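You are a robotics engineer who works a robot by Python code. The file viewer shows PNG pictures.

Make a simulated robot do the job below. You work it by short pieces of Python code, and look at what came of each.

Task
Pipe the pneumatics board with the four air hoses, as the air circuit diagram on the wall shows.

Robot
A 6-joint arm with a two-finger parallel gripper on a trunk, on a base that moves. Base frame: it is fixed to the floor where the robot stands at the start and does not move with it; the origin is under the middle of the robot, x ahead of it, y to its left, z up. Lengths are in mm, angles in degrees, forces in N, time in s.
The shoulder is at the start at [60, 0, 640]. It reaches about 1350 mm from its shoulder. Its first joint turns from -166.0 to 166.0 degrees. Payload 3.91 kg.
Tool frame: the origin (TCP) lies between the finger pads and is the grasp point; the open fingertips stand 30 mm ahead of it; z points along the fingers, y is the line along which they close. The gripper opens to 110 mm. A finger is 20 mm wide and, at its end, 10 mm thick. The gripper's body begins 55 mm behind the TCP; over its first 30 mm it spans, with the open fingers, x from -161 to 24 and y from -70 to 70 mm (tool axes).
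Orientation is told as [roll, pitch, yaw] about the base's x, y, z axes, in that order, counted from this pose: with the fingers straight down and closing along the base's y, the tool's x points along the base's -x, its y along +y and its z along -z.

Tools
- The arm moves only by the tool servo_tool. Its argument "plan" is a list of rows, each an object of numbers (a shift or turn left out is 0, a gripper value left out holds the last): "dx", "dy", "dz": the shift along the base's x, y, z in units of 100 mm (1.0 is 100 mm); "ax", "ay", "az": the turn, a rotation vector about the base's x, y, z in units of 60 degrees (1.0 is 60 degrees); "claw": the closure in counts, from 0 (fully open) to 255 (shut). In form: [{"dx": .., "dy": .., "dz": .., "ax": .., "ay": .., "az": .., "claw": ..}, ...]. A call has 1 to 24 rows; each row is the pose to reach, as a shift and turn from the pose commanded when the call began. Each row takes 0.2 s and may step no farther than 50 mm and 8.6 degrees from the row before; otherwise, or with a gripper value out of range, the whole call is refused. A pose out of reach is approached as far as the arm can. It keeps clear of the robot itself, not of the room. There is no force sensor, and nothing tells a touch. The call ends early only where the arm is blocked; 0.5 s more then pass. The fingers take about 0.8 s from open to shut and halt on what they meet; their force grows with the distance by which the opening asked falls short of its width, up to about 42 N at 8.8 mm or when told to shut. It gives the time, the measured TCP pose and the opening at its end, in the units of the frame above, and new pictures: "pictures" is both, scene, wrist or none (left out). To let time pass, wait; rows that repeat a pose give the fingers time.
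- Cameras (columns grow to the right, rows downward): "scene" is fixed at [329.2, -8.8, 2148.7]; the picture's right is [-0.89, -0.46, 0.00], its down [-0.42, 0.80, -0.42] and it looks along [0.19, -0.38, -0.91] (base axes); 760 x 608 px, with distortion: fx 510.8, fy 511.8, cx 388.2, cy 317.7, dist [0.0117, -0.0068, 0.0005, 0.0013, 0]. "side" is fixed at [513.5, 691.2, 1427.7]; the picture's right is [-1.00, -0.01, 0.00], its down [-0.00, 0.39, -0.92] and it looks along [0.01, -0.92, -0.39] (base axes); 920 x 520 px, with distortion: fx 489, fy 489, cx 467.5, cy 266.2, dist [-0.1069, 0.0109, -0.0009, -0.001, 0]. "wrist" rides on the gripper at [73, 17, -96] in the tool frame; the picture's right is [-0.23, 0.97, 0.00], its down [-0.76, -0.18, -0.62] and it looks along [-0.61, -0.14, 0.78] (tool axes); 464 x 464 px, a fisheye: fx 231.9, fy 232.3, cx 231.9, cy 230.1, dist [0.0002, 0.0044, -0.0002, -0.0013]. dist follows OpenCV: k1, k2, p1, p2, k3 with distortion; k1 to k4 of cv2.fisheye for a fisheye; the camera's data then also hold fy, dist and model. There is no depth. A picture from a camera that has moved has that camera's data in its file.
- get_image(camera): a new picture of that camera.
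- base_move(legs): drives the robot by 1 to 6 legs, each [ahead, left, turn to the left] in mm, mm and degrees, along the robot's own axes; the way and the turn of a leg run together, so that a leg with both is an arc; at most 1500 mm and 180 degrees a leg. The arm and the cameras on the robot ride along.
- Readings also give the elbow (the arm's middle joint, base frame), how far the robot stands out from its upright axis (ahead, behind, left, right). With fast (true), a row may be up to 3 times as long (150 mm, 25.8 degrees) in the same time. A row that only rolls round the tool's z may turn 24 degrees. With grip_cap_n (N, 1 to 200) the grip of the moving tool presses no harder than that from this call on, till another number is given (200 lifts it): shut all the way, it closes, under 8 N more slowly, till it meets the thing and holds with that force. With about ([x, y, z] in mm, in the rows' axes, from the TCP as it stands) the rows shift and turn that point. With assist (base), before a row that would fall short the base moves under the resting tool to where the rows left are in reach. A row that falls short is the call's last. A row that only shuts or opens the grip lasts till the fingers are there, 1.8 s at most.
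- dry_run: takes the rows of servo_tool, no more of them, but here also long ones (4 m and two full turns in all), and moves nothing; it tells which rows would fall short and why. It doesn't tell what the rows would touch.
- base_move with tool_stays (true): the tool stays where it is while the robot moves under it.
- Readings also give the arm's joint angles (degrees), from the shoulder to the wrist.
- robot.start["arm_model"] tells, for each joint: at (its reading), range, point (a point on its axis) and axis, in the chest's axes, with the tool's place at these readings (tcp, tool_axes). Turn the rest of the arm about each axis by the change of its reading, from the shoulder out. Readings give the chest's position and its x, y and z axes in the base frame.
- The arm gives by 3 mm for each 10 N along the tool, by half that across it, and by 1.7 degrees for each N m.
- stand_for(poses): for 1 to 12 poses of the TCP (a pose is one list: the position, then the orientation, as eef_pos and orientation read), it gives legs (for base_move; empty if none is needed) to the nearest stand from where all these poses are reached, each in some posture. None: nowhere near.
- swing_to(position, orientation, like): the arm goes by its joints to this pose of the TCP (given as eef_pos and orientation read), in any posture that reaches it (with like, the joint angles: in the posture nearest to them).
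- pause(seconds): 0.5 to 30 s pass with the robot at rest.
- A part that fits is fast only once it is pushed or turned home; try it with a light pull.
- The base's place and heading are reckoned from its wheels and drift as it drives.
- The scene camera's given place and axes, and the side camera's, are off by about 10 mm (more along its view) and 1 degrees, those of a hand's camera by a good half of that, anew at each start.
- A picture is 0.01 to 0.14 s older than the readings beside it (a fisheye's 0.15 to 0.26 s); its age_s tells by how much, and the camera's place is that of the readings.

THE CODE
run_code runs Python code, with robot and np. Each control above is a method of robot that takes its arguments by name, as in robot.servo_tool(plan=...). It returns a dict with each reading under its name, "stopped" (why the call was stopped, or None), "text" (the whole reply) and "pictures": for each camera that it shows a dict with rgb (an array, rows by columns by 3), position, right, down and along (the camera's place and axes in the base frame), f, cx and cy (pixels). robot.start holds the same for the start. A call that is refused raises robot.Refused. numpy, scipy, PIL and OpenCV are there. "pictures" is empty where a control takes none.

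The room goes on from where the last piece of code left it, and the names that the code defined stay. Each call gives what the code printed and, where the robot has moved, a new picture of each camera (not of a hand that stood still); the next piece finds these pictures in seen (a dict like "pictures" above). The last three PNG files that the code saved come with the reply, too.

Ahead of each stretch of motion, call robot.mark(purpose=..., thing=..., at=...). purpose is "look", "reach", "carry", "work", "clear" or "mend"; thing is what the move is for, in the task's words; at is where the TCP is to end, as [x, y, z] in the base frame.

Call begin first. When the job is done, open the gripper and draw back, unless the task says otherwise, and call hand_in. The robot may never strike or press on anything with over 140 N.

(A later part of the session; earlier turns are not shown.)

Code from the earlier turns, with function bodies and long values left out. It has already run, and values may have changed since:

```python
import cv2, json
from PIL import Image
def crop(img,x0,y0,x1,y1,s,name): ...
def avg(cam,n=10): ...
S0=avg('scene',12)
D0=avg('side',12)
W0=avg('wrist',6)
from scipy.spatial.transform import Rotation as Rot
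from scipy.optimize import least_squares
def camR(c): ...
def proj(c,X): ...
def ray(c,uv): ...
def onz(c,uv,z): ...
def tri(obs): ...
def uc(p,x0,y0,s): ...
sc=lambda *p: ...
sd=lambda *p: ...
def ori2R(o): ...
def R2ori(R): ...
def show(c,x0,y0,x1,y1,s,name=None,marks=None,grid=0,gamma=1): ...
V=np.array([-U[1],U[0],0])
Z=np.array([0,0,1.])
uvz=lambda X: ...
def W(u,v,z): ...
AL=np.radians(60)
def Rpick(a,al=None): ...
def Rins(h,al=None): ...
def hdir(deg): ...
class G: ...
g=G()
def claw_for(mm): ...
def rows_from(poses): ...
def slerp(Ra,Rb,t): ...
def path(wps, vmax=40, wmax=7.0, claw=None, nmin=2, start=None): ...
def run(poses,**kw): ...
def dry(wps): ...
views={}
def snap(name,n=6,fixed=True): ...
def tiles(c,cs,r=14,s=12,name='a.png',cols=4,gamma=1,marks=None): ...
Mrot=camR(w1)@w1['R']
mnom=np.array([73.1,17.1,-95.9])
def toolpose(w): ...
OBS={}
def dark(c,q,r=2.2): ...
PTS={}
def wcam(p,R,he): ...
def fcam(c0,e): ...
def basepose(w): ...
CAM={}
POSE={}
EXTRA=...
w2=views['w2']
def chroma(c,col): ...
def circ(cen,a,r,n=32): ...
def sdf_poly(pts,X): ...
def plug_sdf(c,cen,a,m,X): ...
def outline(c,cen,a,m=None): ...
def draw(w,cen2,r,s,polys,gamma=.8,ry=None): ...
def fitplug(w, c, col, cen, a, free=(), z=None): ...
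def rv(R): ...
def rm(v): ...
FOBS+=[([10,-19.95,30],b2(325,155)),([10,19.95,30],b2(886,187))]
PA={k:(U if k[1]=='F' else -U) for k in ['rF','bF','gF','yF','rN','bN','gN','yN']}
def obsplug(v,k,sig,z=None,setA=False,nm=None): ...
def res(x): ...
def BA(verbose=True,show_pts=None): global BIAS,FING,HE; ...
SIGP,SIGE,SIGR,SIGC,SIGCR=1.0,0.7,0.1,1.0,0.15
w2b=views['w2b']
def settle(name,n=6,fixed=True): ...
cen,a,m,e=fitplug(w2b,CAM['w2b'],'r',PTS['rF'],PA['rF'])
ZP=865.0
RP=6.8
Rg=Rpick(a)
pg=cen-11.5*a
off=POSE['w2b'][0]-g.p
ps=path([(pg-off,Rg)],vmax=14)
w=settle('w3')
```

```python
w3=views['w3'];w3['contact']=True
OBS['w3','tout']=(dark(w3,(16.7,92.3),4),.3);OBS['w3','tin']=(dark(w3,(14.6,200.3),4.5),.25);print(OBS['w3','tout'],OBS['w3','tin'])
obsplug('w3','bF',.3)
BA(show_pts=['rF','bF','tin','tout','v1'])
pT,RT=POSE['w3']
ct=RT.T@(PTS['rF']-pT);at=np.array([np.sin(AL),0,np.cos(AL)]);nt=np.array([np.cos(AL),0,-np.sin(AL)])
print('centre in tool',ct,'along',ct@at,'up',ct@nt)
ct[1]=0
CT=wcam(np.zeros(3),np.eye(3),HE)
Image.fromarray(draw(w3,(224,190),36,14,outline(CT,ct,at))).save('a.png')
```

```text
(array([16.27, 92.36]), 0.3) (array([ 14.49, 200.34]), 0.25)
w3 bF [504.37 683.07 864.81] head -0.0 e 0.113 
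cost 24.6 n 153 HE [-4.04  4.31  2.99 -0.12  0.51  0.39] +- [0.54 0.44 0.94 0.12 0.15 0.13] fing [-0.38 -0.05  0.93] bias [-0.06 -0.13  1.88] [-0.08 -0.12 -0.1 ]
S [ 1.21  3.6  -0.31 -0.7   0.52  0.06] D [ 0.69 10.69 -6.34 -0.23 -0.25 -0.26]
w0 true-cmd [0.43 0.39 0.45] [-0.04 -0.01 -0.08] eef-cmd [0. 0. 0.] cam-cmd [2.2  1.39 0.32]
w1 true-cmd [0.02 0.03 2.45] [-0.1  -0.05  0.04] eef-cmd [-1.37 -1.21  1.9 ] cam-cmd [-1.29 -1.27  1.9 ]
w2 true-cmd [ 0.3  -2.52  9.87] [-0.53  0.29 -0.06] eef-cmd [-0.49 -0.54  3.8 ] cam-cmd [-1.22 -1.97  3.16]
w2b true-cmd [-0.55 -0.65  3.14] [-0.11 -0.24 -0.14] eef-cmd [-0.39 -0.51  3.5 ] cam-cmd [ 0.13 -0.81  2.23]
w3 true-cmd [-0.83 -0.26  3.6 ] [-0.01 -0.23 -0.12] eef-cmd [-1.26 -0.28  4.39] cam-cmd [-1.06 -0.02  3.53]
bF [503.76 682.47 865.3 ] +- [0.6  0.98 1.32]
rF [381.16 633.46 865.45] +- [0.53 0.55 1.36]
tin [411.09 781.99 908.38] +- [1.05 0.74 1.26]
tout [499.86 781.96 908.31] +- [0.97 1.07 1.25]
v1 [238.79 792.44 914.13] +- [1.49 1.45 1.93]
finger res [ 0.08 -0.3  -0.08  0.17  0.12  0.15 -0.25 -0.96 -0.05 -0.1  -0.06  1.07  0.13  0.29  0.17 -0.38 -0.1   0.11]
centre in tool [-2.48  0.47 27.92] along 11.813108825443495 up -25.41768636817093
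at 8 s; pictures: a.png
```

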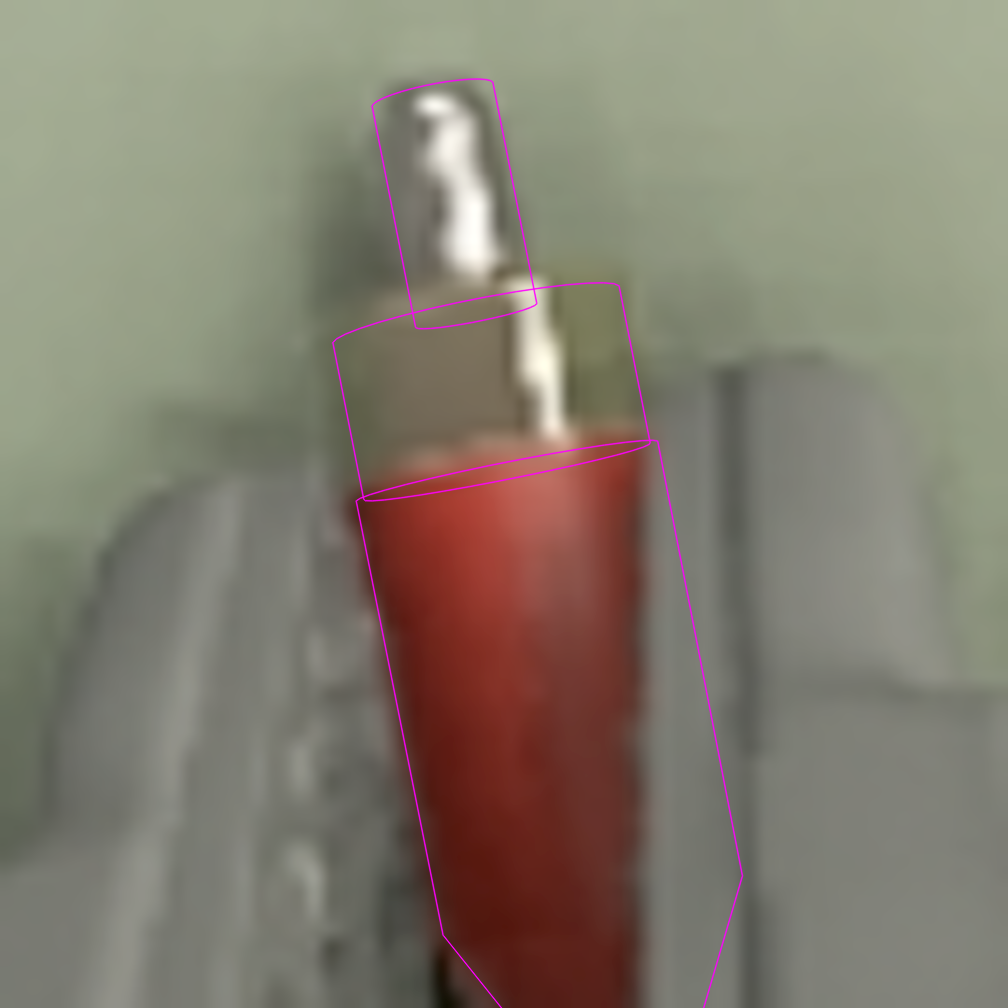

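```python
TIPL=26.9
tipT=ct+at*TIPL;print(tipT)
Ri=Rins(V)
def tcp_for(tipw,R,tt=None): return tipw-R@(tipT if tt is None else tt)
ph=tcp_for(PTS['v1']+12*Z,Ri);print(uvz(ph))
robot.mark(purpose='carry',thing='red air hose to hand valve port 1',at=ph.tolist())
Ra=g.R.copy()
ps=path([(g.p+W(-12,4,45),slerp(Ra,Ri,.04)),(W(285,705,1015),slerp(Ra,Ri,.6))]);print(len(ps))
run(ps)
w=settle('w4')
show(w,0,0,464,330,3,'a.png',marks=proj(CAM['w4'],[PTS[k] for k in ['sup','v4','v1','v2','tin','tout','A','B','C']]))
show(w['D'],330,150,560,420,4,'b.png');
Image.fromarray(draw(w,(224,190),36,12,outline(CT,ct,at))).save('c.png')
```

```text
[20.82  0.   41.37]
[238.79 767.03 964.85]
12
t 11.2 uvz [ 284.23  705.16 1016.7 ] meas-cmd [-0.77  0.16  1.7 ] [ 0.18 -0.02  0.08] open 12.3 j [46.9, 2.2, 0.0, 96.4, 19.1, 55.0, -77.0]  
w4 cam in tool [ 73.57  17.21 -96.66] cam in cmd tool [ 72.51  16.89 -97.89] rot [-0.11  0.01 -0.22]
  eef [ 284.23  705.16 1016.7 ] eef-cmd [-0.77  0.16  1.7 ] cam-cmd [-0.35 -0.54  2.13] open 12.3
at 15 s; pictures: scene, wrist, side, a.png, b.png, c.png
```

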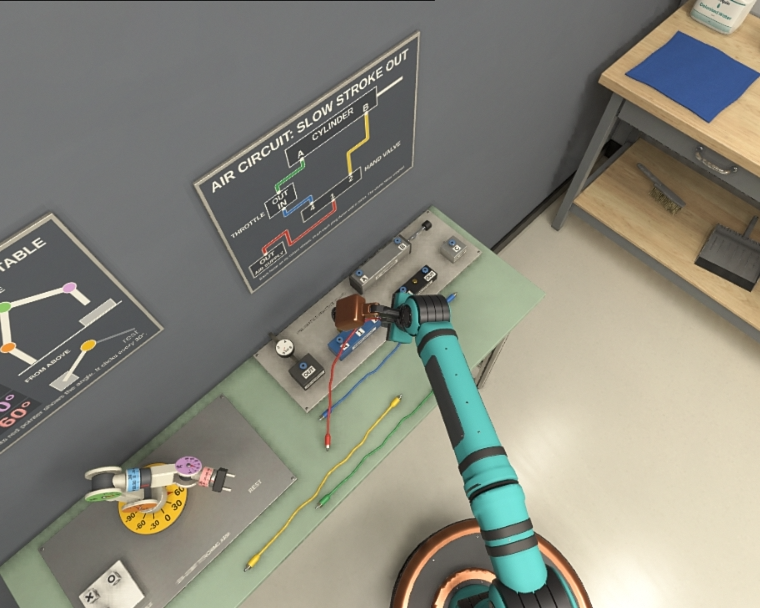

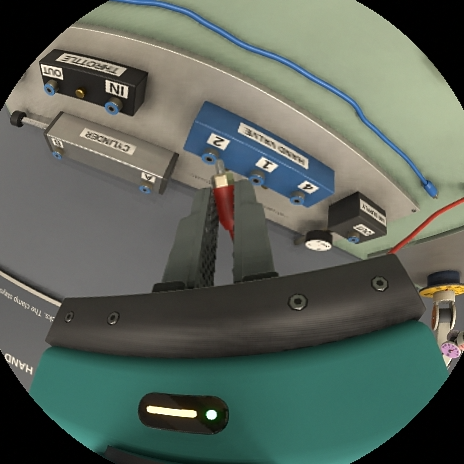

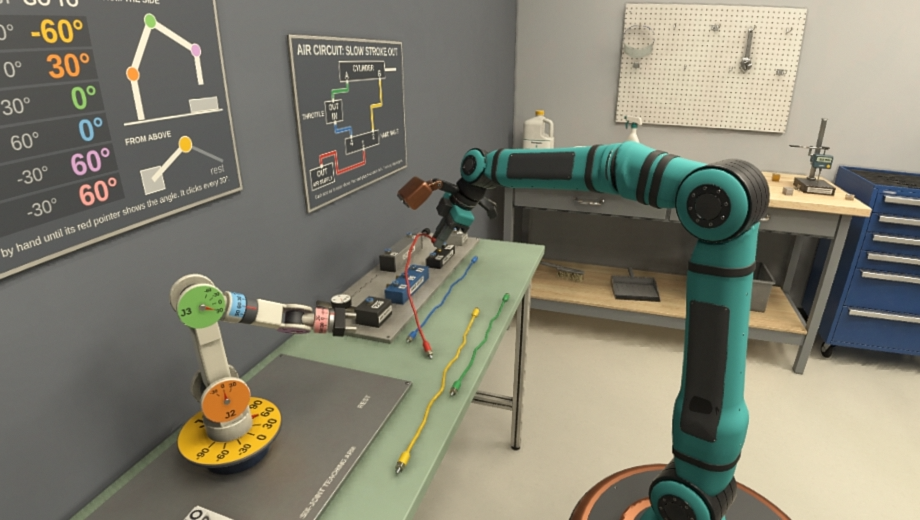

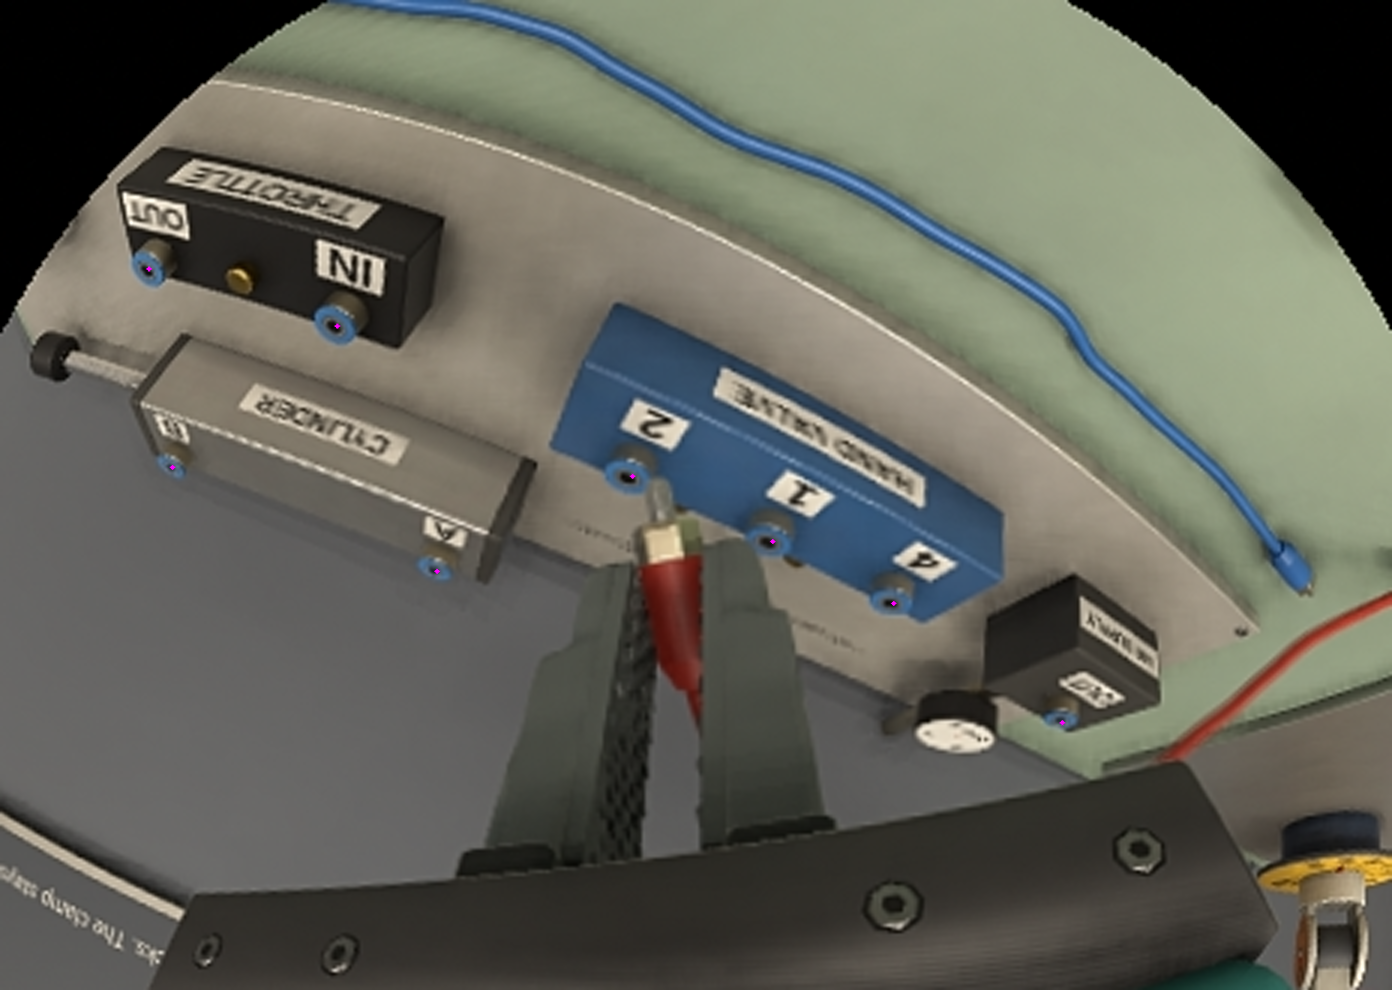

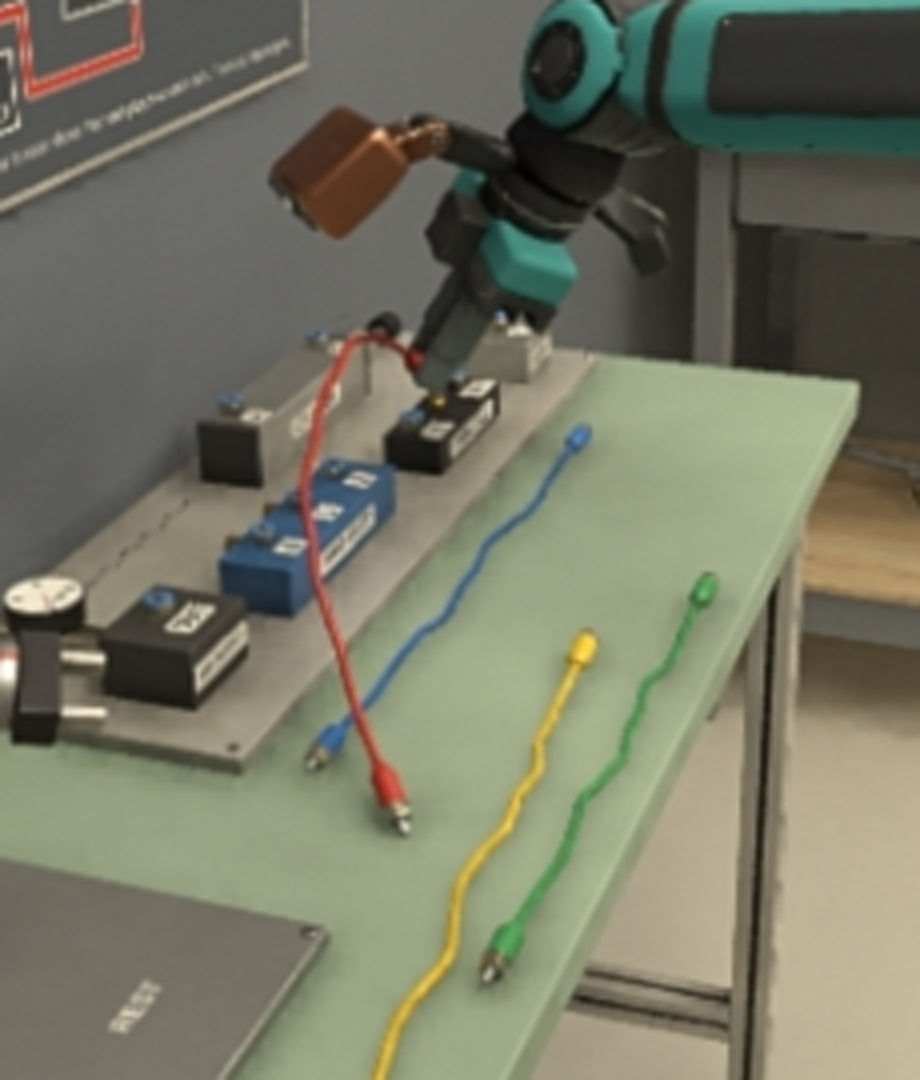

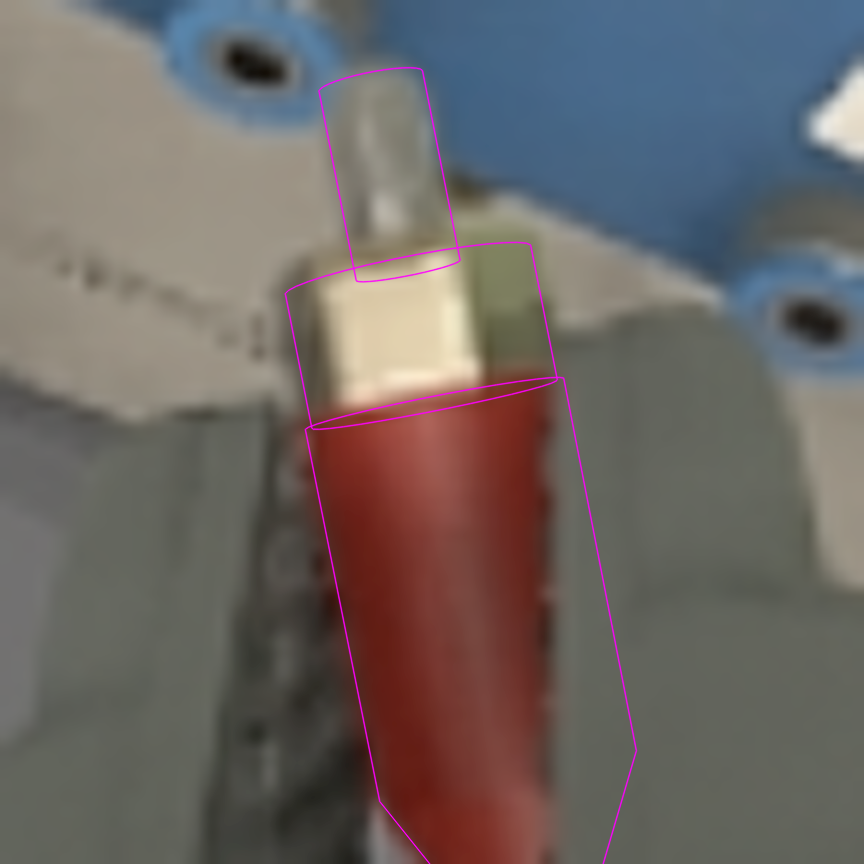

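```python
def ringfit(w,c,X0,rh=2.7,ro=4.2,mask=None):
    # centre of the dark bore, measured in the port's own plane
    im=(w['rgb'].astype(np.float32)[:,:,2]*.6+w['rgb'].astype(np.float32)[:,:,1]*.4);X=X0.copy()
    xs,ys=np.meshgrid(np.arange(-6,6.01,.2),np.arange(-6,6.01,.2));rr=np.hypot(xs,ys)
    for it in range(14):
        m=rr<=(6 if it<4 else 4.6)
        q=proj(c,X+np.stack([xs.ravel(),ys.ravel(),0*xs.ravel()],1)).astype(np.float32)
        v=cv2.remap(im,q[:,0].reshape(xs.shape),q[:,1].reshape(xs.shape),cv2.INTER_CUBIC)
        lo=v[m].min();hi=np.percentile(v[m],85);wt=np.clip((lo+.55*(hi-lo))-v,0,None)*m
        X=X+np.array([(wt*xs).sum(),(wt*ys).sum(),0])/wt.sum()
    return X
def obsports(v,ks,sig=.25,show_=True,name='a.png',r=12,s=10):
    w=views[v];qs=[]
    for k in ks:
        X=ringfit(w,CAM[v],PTS[k]);q=proj(CAM[v],X)[0];print(v,k,'d',uvz(X-PTS[k])[:2],'px',q-proj(CAM[v],PTS[k])[0]);OBS[v,k]=(q,sig);qs.append(q)
    if show_: tiles(w,qs,r=r,s=s,name=name,cols=min(4,len(qs)),gamma=.8,marks=qs)
obsports('w4',['sup','v4','v1','v2','tin','tout','A','B'])
OBS['w4','scr1']=(uc((1241,631),0,0,3),.4)
BA()
```

```text
w4 sup d [ 2.78 -0.8 ] px [-0.75 -0.77]
w4 v4 d [0.84 1.06] px [-1.1   0.04]
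w4 v1 d [1.04 1.91] px [-1.65  0.38]
w4 v2 d [1.18 2.44] px [-1.76  0.77]
w4 tin d [1.41 0.99] px [-1.12  0.27]
w4 tout d [1.54 1.53] px [-0.68  0.72]
w4 A d [1.5  0.57] px [-0.99 -0.21]
w4 B d [1.55 1.15] px [-0.58  0.12]
cost 29.4 n 183 HE [-3.95  4.41  2.9  -0.12  0.55  0.29] +- [0.45 0.35 0.71 0.11 0.12 0.09] fing [-0.38  0.08  1.01] bias [-0.32 -0.14  1.85] [-0.09 -0.11 -0.06]
S [ 0.    1.94 -2.05 -0.73  0.58 -0.01] D [ 1.    8.58 -6.26 -0.22 -0.27 -0.28]
w0 true-cmd [0.34 0.43 0.46] [-0.04 -0.01 -0.07] eef-cmd [0. 0. 0.] cam-cmd [2.2  1.39 0.32]
w1 true-cmd [0.11 0.36 2.16] [-0.15 -0.02  0.04] eef-cmd [-1.37 -1.21  1.9 ] cam-cmd [-1.29 -1.27  1.9 ]
w2 true-cmd [ 0.53 -2.39  9.79] [-0.53  0.33 -0.05] eef-cmd [-0.49 -0.54  3.8 ] cam-cmd [-1.22 -1.97  3.16]
w2b true-cmd [-0.34 -0.54  3.14] [-0.11 -0.23 -0.13] eef-cmd [-0.39 -0.51  3.5 ] cam-cmd [ 0.13 -0.81  2.23]
w3 true-cmd [-0.6  -0.16  3.65] [-0.01 -0.23 -0.12] eef-cmd [-1.26 -0.28  4.39] cam-cmd [-1.06 -0.02  3.53]
w4 true-cmd [-1.   -0.36  1.83] [-0.1  -0.12  0.  ] eef-cmd [-0.77  0.16  1.7 ] cam-cmd [-0.35 -0.54  2.13]
A [355.69 897.55 927.16] +- [1.4  0.82 1.1 ]
B [506.51 897.17 927.15] +- [1.23 1.29 1.11]
C [616.34 785.43 917.55] +- [1.21 2.29 2.16]
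bF [504.07 682.3  865.56] +- [0.52 0.92 1.2 ]
bN [ 34.36 683.48 865.83] +- [1.51 1.49 1.41]
gF [278.45 529.82 866.04] +- [0.96 0.85 1.39]
gN [-109.98  531.21  865.86] +- [1.64 1.95 1.42]
gauge [ 68.5  880.54 910.27] +- [2.06 1.91 2.48]
knob [621.19 887.82 896.9 ] +- [1.81 3.49 3.3 ]
rF [381.47 633.53 865.81] +- [0.5  0.5  1.25]
rN [ -8.87 612.76 865.83] +- [1.5  1.61 1.41]
scr1 [  5.62 728.15 869.41] +- [1.45 1.42 1.22]
scr2 [675.19 726.74 869.43] +- [0.96 1.55 1.23]
scr3 [675.52 931.6  869.44] +- [1.56 2.23 1.26]
sup [ 68.59 803.11 920.13] +- [1.48 1.05 1.13]
tin [411.63 781.73 908.76] +- [0.9  0.69 1.03]
tout [500.31 781.71 908.62] +- [0.8  1.02 1.03]
v1 [239.94 792.57 915.17] +- [1.21 0.6  1.04]
v2 [295.27 792.46 915.22] +- [1.15 0.59 1.06]
v4 [184.41 792.75 915.12] +- [1.3  0.72 1.05]
yF [178.99 580.85 865.83] +- [1.22 1.32 1.42]
yN [-311.53  547.94  865.91] +- [2.03 2.64 1.42]
finger res [ 0.14 -0.13 -0.01  0.25  0.03  0.01 -0.28 -1.16 -0.06  0.03 -0.05  1.12  0.1   0.21  0.1  -0.28 -0.08  0.06]
at 15 s; pictures: a.png
```

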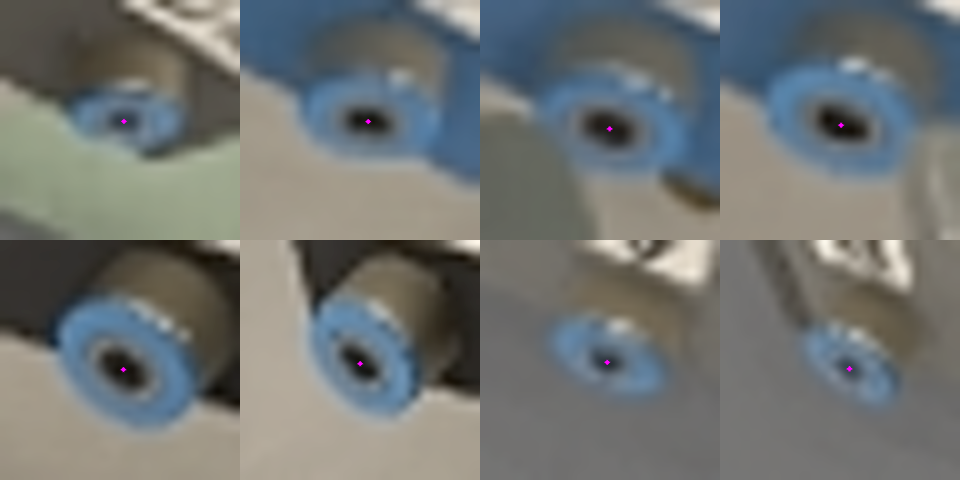

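```python
def inhand(view,key):
    pT,RT=POSE[view];ct=RT.T@(PTS[key]-pT);a_=RT.T@np.array([PA[key][0],PA[key][1],0]);a_[1]=0;a_/=np.linalg.norm(a_)
    print('centre in tool',ct,'along',ct@at,'up',ct@nt,'axis angle',np.degrees(np.arctan2(a_[0],a_[2])));ct[1]=0
    return ct,a_
ct,aT=inhand('w3','rF');tipT=ct+aT*TIPL
CT=wcam(np.zeros(3),np.eye(3),HE)
ph=tcp_for(PTS['v1']+10*Z,Ri)-W(-.6,-.3,2.6)
ps=path([(ph+W(8,-8,22),slerp(g.R,Ri,.85)),(ph,Ri)],vmax=30);print(len(ps))
run(ps)
w=settle('w5')
show(w,0,0,464,330,3,'a.png',marks=proj(CAM['w5'],[PTS[k] for k in ['sup','v4','v1','v2','tin','tout','A','B','C']]))
show(w['D'],330,150,560,420,4,'b.png');
Image.fromarray(draw(w,(220,172),40,12,outline(CT,ct,aT))).save('c.png')
```

```text
centre in tool [-2.25  0.5  27.69] along 11.897788847349767 up -25.10322160567426 axis angle 60.2296026623067
8
t 20.9 uvz [239.94 767.33 964.9 ] meas-cmd [-0.6  -0.54  3.54] [-0.13 -0.07  0.19] open 12.3 j [43.4, 1.7, 0.0, 110.3, 66.2, 24.5, -77.9]  
w5 cam in tool [ 73.28  16.05 -95.4 ] cam in cmd tool [ 70.45  16.38 -97.5 ] rot [-0.13 -0.05 -0.11]
  eef [239.78 767.49 965.1 ] eef-cmd [-0.75 -0.38  3.74] cam-cmd [ 0.39 -0.03  3.15] open 12.3
at 22 s; pictures: scene, wrist, side, a.png, b.png, c.png
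```

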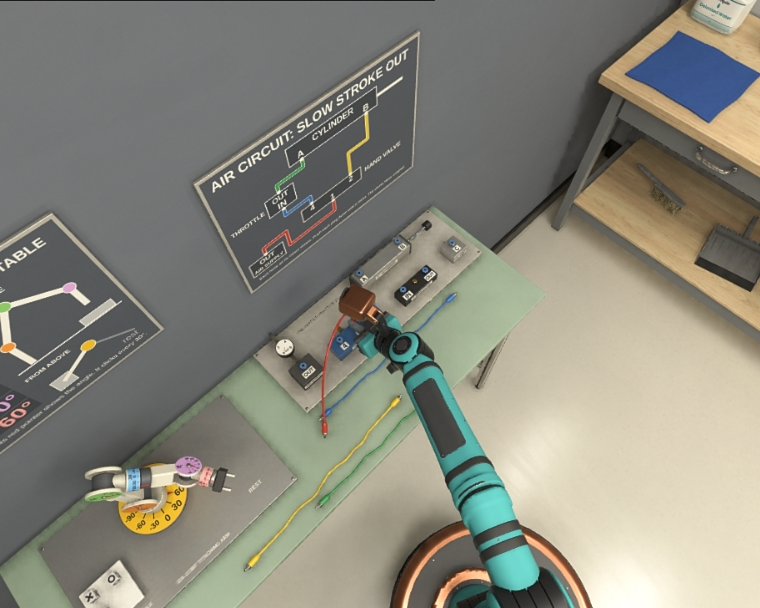

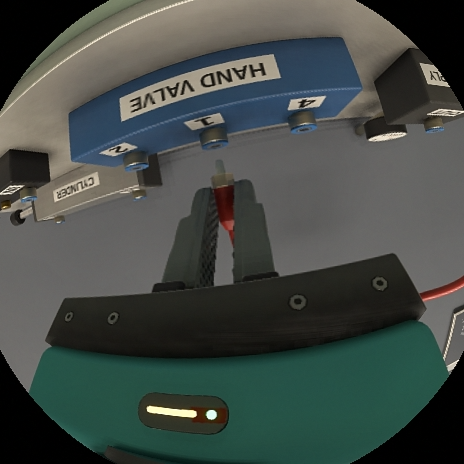

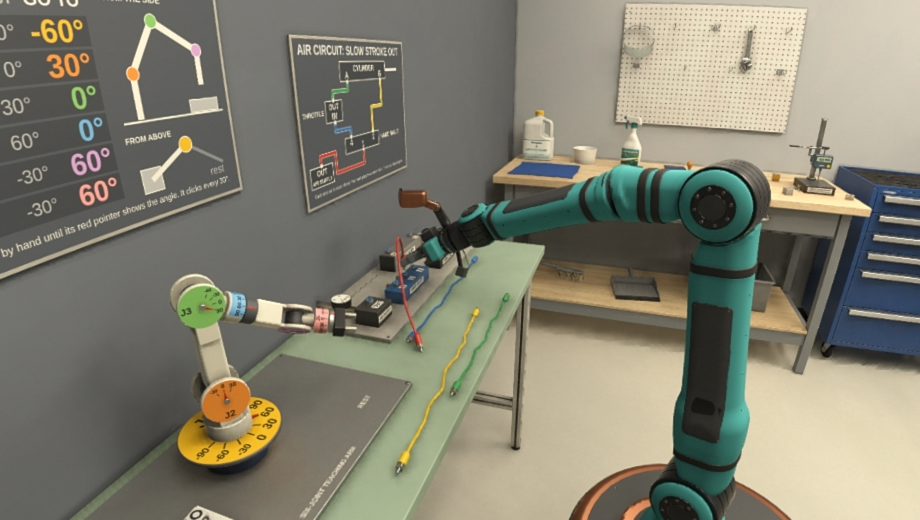

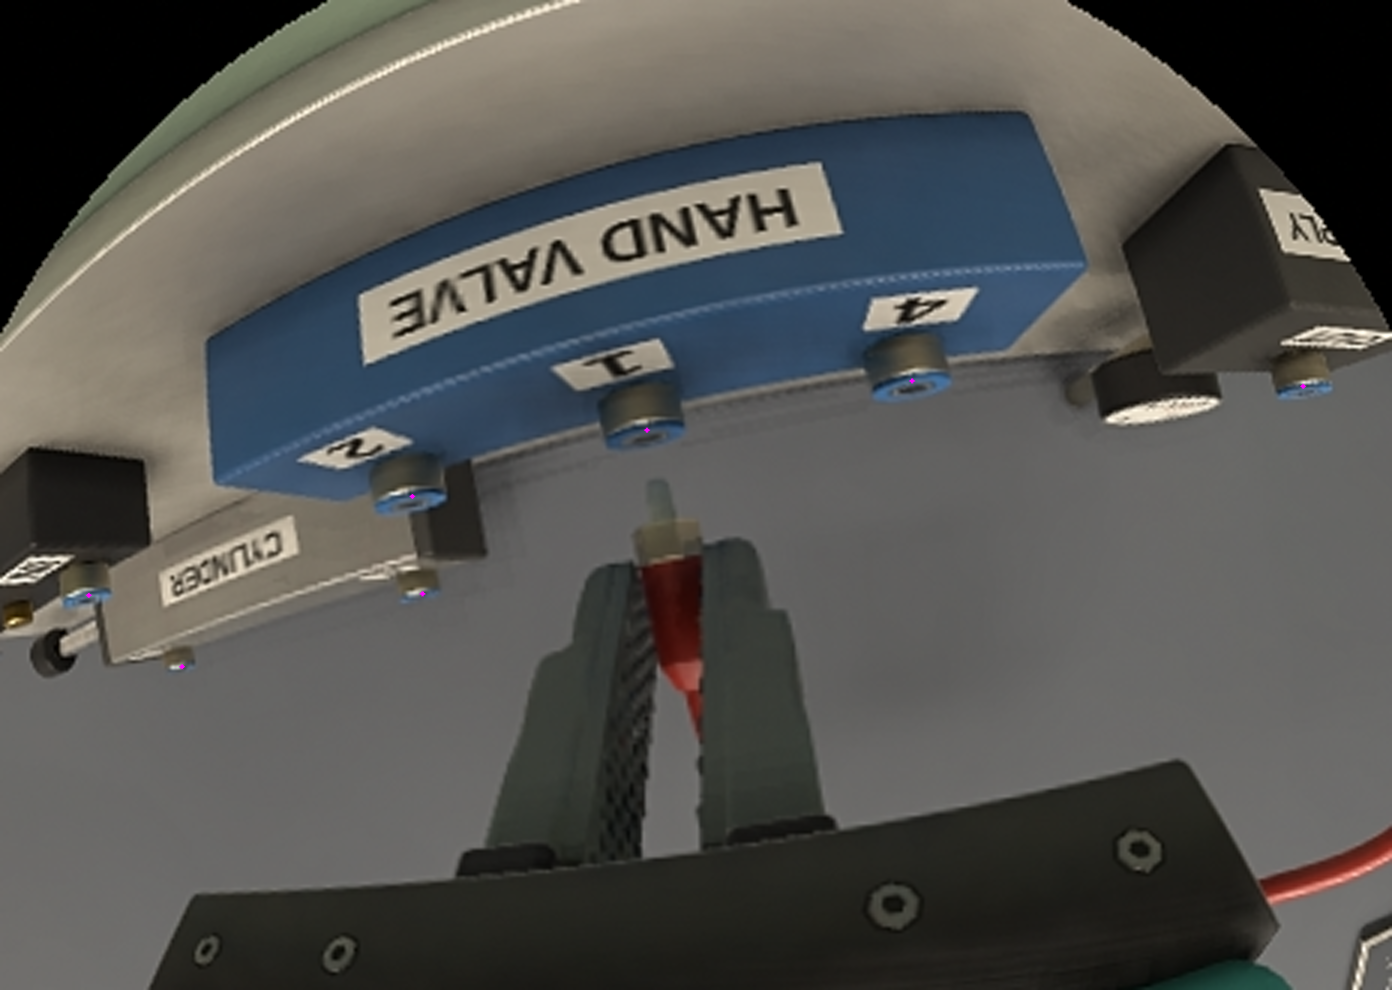

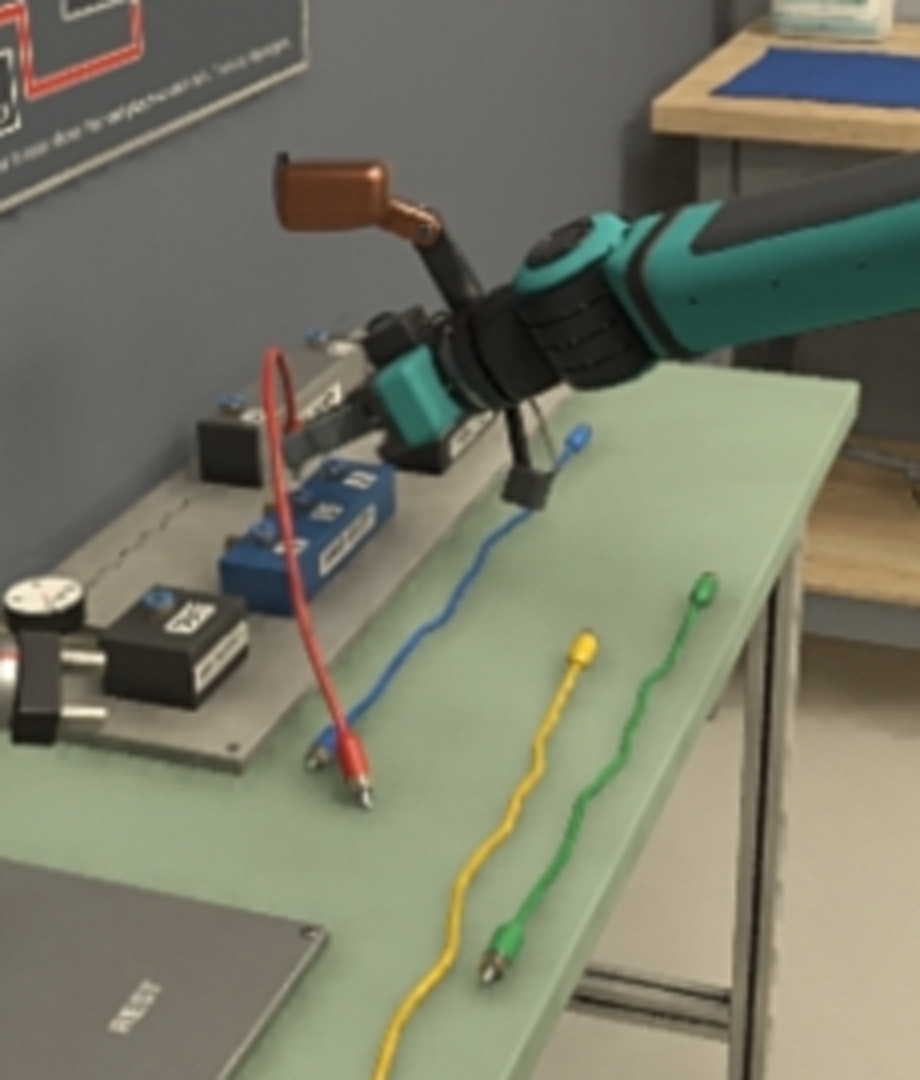

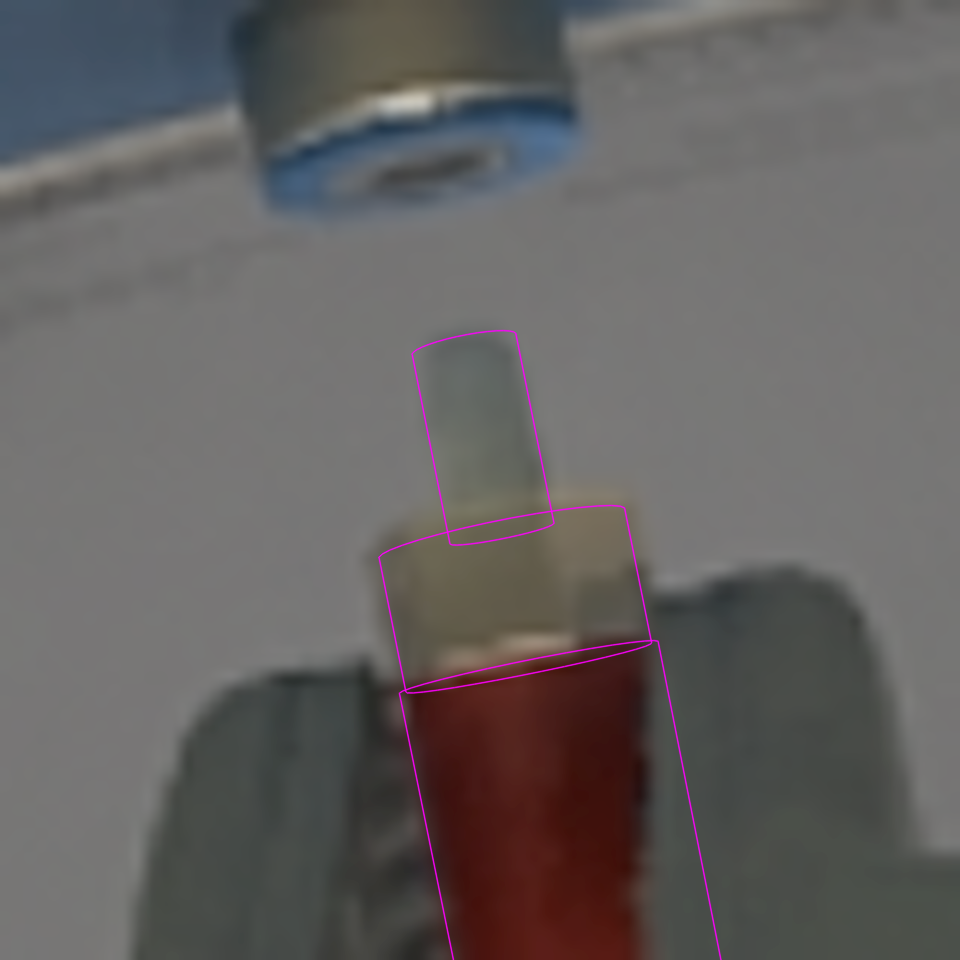

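```python
w5=views['w5'];w5['rgb']=avg('wrist',12)['rgb']
ks=['sup','v4','v1','v2','tin','A','B']
bk=tiles(w5,proj(CAM['w5'],[PTS[k] for k in ks]),r=18,s=10,name='a.png',cols=4,gamma=.65)
```

```text
at 22 s; pictures: a.png
```

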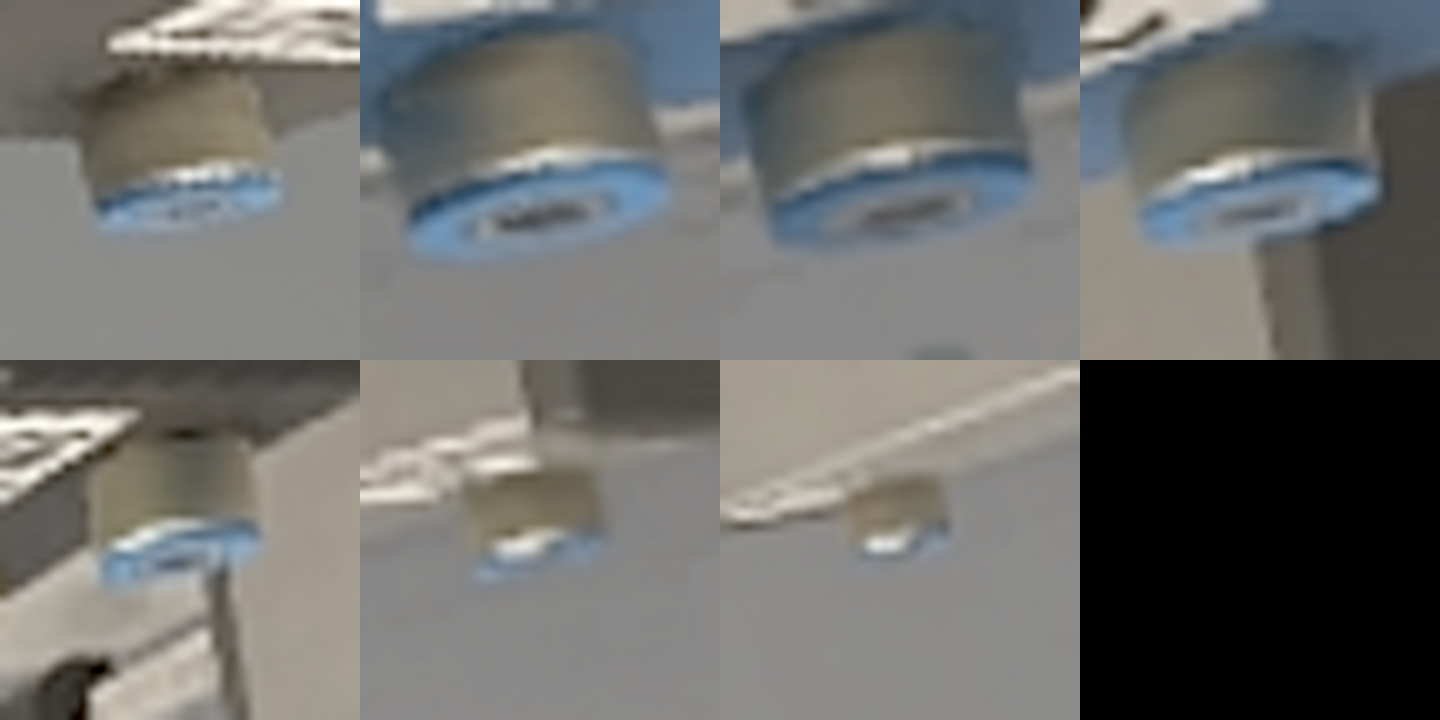

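```python
for k,p,sg in [('sup',(191,208),.35),('v4',(542,216),.25),('v1',(903,208),.25),('v2',(1263,211),.25),('tin',(183,560),.35),('A',(542,562),.5),('B',(907,547),.6)]:
    OBS['w5',k]=(bk(*p),sg)
for k in ['v4','v1','v2']:
    X=onz(CAM['w5'],OBS['w5',k][0],PTS[k][2])[0];print(k,proj(CAM['w5'],ringfit(w5,CAM['w5'],X))[0]-OBS['w5',k][0])
EXTRA.append(lambda D:(D['v4']+D['v2']-2*D['v1'])/.1)
BA(show_pts=['sup','v4','v1','v2','tin','tout','A','B','rF','bF','scr1','scr2'])
ct,aT=inhand('w3','rF');tipT=ct+aT*TIPL;CT=wcam(np.zeros(3),np.eye(3),HE)
p5,R5=POSE['w5'];print('tip-port',uvz(p5+R5@tipT-PTS['v1']),'axis',uvz(R5@aT))
print('tip px',proj(CT,tipT))
```

```text
v4 [-0.45  0.25]
v1 [0.41 0.46]
v2 [-0.51  0.19]
cost 34.5 n 212 HE [-3.65  4.45  2.64 -0.07  0.53  0.3 ] +- [0.38 0.3  0.59 0.1  0.11 0.08] fing [-0.34  0.05  1.11] bias [-0.34 -0.16  2.28] [-0.08 -0.1  -0.1 ]
S [-0.71  0.71 -4.68 -0.74  0.6   0.02] D [-0.79  5.66 -6.62 -0.22 -0.21 -0.31]
w0 true-cmd [0.35 0.48 0.5 ] [-0.04 -0.01 -0.08] eef-cmd [0. 0. 0.] cam-cmd [2.2  1.39 0.32]
w1 true-cmd [0.11 0.35 2.03] [-0.15  0.02  0.03] eef-cmd [-1.37 -1.21  1.9 ] cam-cmd [-1.29 -1.27  1.9 ]
w2 true-cmd [ 0.53 -2.5   9.86] [-0.53  0.35 -0.05] eef-cmd [-0.49 -0.54  3.8 ] cam-cmd [-1.22 -1.97  3.16]
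w2b true-cmd [-0.32 -0.63  3.27] [-0.11 -0.23 -0.14] eef-cmd [-0.39 -0.51  3.5 ] cam-cmd [ 0.13 -0.81  2.23]
w3 true-cmd [-0.61 -0.22  3.83] [-0.   -0.22 -0.11] eef-cmd [-1.26 -0.28  4.39] cam-cmd [-1.06 -0.02  3.53]
w4 true-cmd [-1.01 -0.44  2.2 ] [-0.1  -0.12  0.01] eef-cmd [-0.77  0.16  1.7 ] cam-cmd [-0.35 -0.54  2.13]
w5 true-cmd [-0.39 -0.08  2.83] [-0.07 -0.07 -0.19] eef-cmd [-0.75 -0.38  3.74] cam-cmd [ 0.39 -0.03  3.15]
A [355.63 896.35 928.11] +- [1.03 0.75 0.76]
B [506.   896.23 928.04] +- [0.9  1.13 0.78]
bF [503.76 682.03 866.4 ] +- [0.47 0.86 1.04]
rF [381.47 633.3  866.7 ] +- [0.47 0.47 1.09]
scr1 [  6.49 727.31 870.49] +- [1.28 1.17 0.98]
scr2 [674.44 726.32 870.5 ] +- [0.89 1.42 1.  ]
sup [ 69.28 801.95 921.27] +- [1.17 0.79 0.72]
tin [411.49 781.07 909.6 ] +- [0.6  0.61 0.71]
tout [499.9  781.08 909.45] +- [0.58 0.88 0.74]
v1 [240.14 791.54 916.33] +- [0.79 0.43 0.63]
v2 [295.33 791.56 916.38] +- [0.74 0.5  0.64]
v4 [184.93 791.51 916.32] +- [0.94 0.48 0.65]
finger res [ 0.17 -0.18  0.04  0.25 -0.02  0.07 -0.35 -1.06 -0.08  0.02 -0.05  1.14  0.11  0.24  0.03 -0.27  0.    0.07]
centre in tool [-1.91  0.67 27.08] along 11.887322483402212 up -24.402093673305576 axis angle 60.22260518522167
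tip-port [0.03 0.61 9.1 ] axis [ 0. -0. -1.]
tip px [[217.93 159.76]]
at 22 s; pictures: none, as the robot has not moved
```

```python
robot.mark(purpose='work',thing='red air hose plug into hand valve port 1',at=(g.p+W(0,-.5,-19)).tolist())
p_h=g.p.copy()
run([(p_h+W(0,-.5,-5),g.R,None),(p_h+W(0,-.5,-10),g.R,None),(p_h+W(0,-.5,-14),g.R,None)])
w=settle('w6',fixed=False);w['contact']=True
def insview(ws,name='c.png',cen=(219,172),r=36,s=9):
    Image.fromarray(np.hstack([draw(w,cen,r,s,outline(CT,ct,aT) if i==len(ws)-1 else [],gamma=.65) for i,w in enumerate(ws)])).save(name)
insview([w,w])
```

```text
t 22.5 uvz [239.91 765.75 952.4 ] meas-cmd [-0.62 -1.62  5.04] [-0.39 -0.4  -0.08] open 12.3 j [43.4, 1.9, 0.0, 111.5, 70.3, 23.8, -82.2]  
w6 cam in tool [ 72.73  15.76 -94.95] cam in cmd tool [ 70.23  16.3  -98.12] rot [-0.03  0.08  0.03]
  eef [239.91 765.75 952.2 ] eef-cmd [-0.62 -1.62  4.84] cam-cmd [ 0.46 -0.6   4.8 ] open 12.3
at 23 s; pictures: scene, wrist, side, c.png
```

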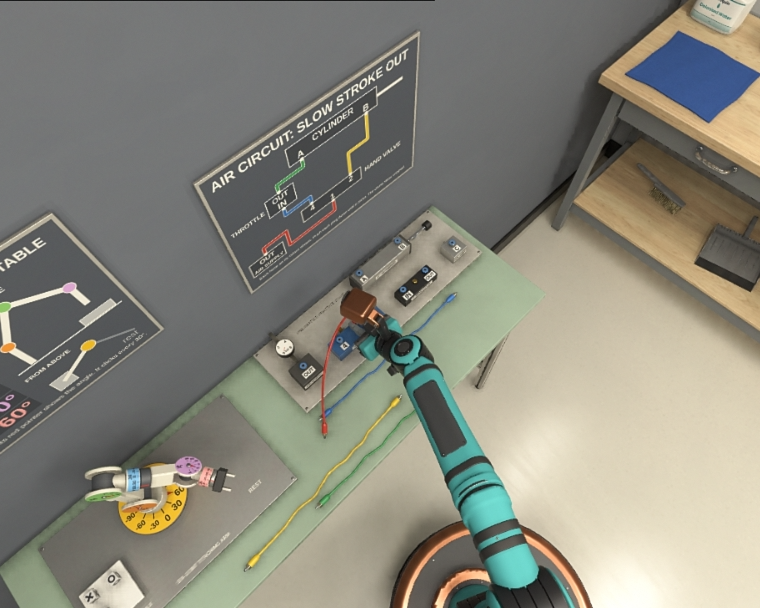

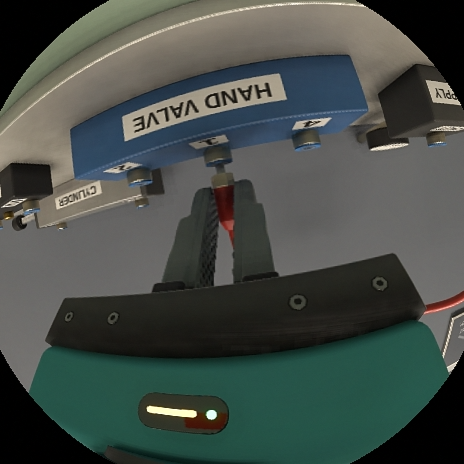

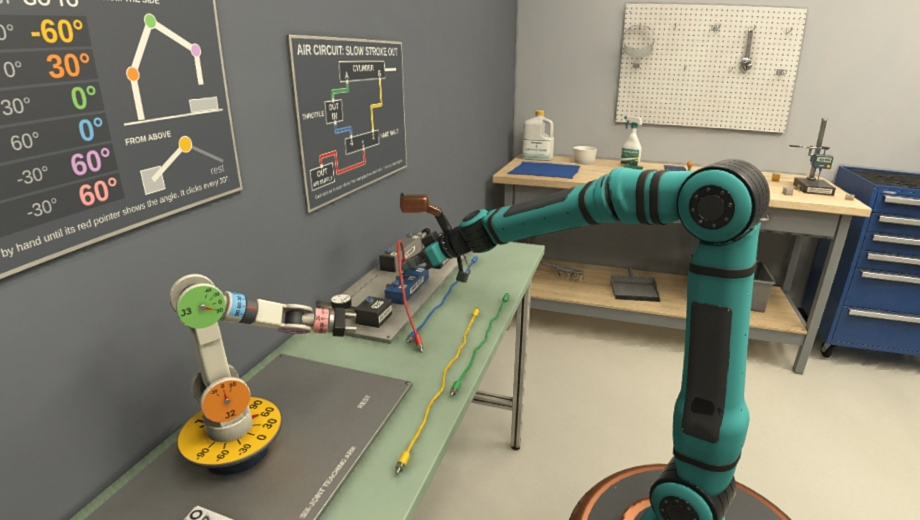

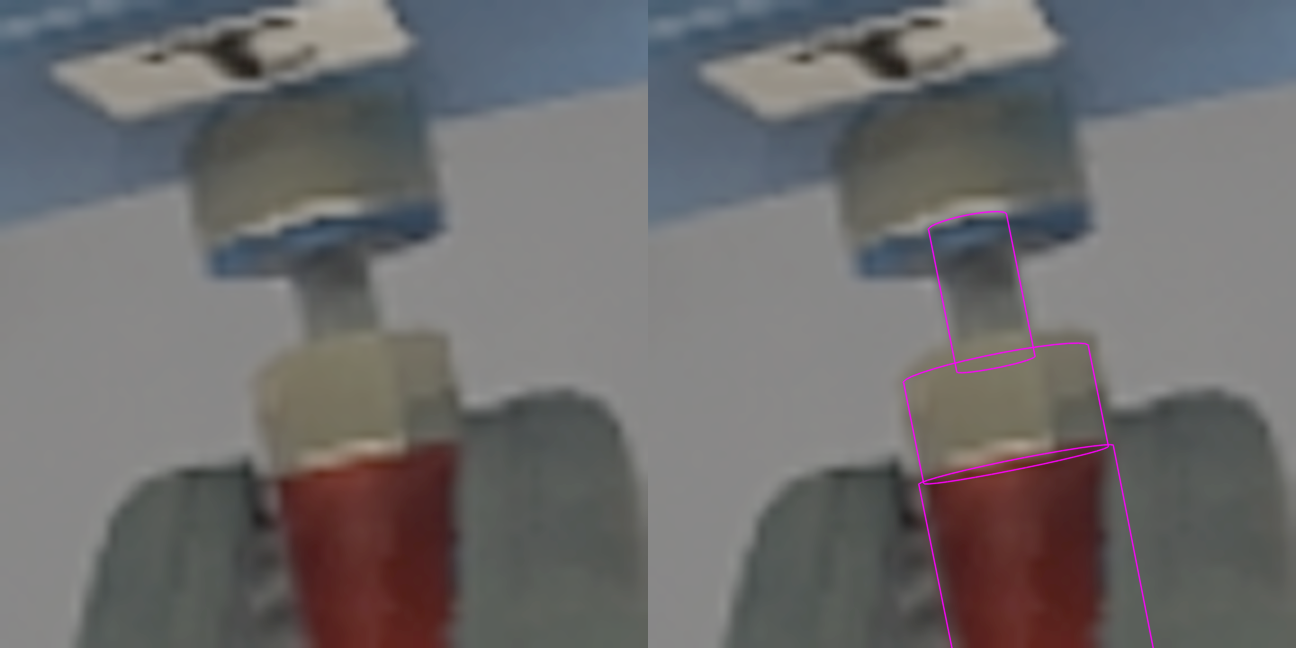

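```python
run([(p_h+W(0,-.5,-16.5),g.R,None),(p_h+W(0,-.5,-19),g.R,None)])
w=settle('w7',fixed=False);w['contact']=True
insview([views['w6'],w])
```

```text
t 23.9 uvz [239.69 765.47 951.3 ] meas-cmd [-0.85 -1.9   8.94] [-0.47 -0.69  0.12] open 12.3 j [43.5, 2.1, 0.0, 111.7, 71.4, 23.7, -83.5]  
w7 cam in tool [ 73.01  17.19 -95.53] cam in cmd tool [  67.85   17.68 -100.59] rot [-0.04  0.05 -0.13]
  eef [239.72 765.38 951.1 ] eef-cmd [-0.82 -2.    8.74] cam-cmd [-0.95 -1.63  8.65] open 12.3
at 24 s; pictures: scene, wrist, side, c.png
```

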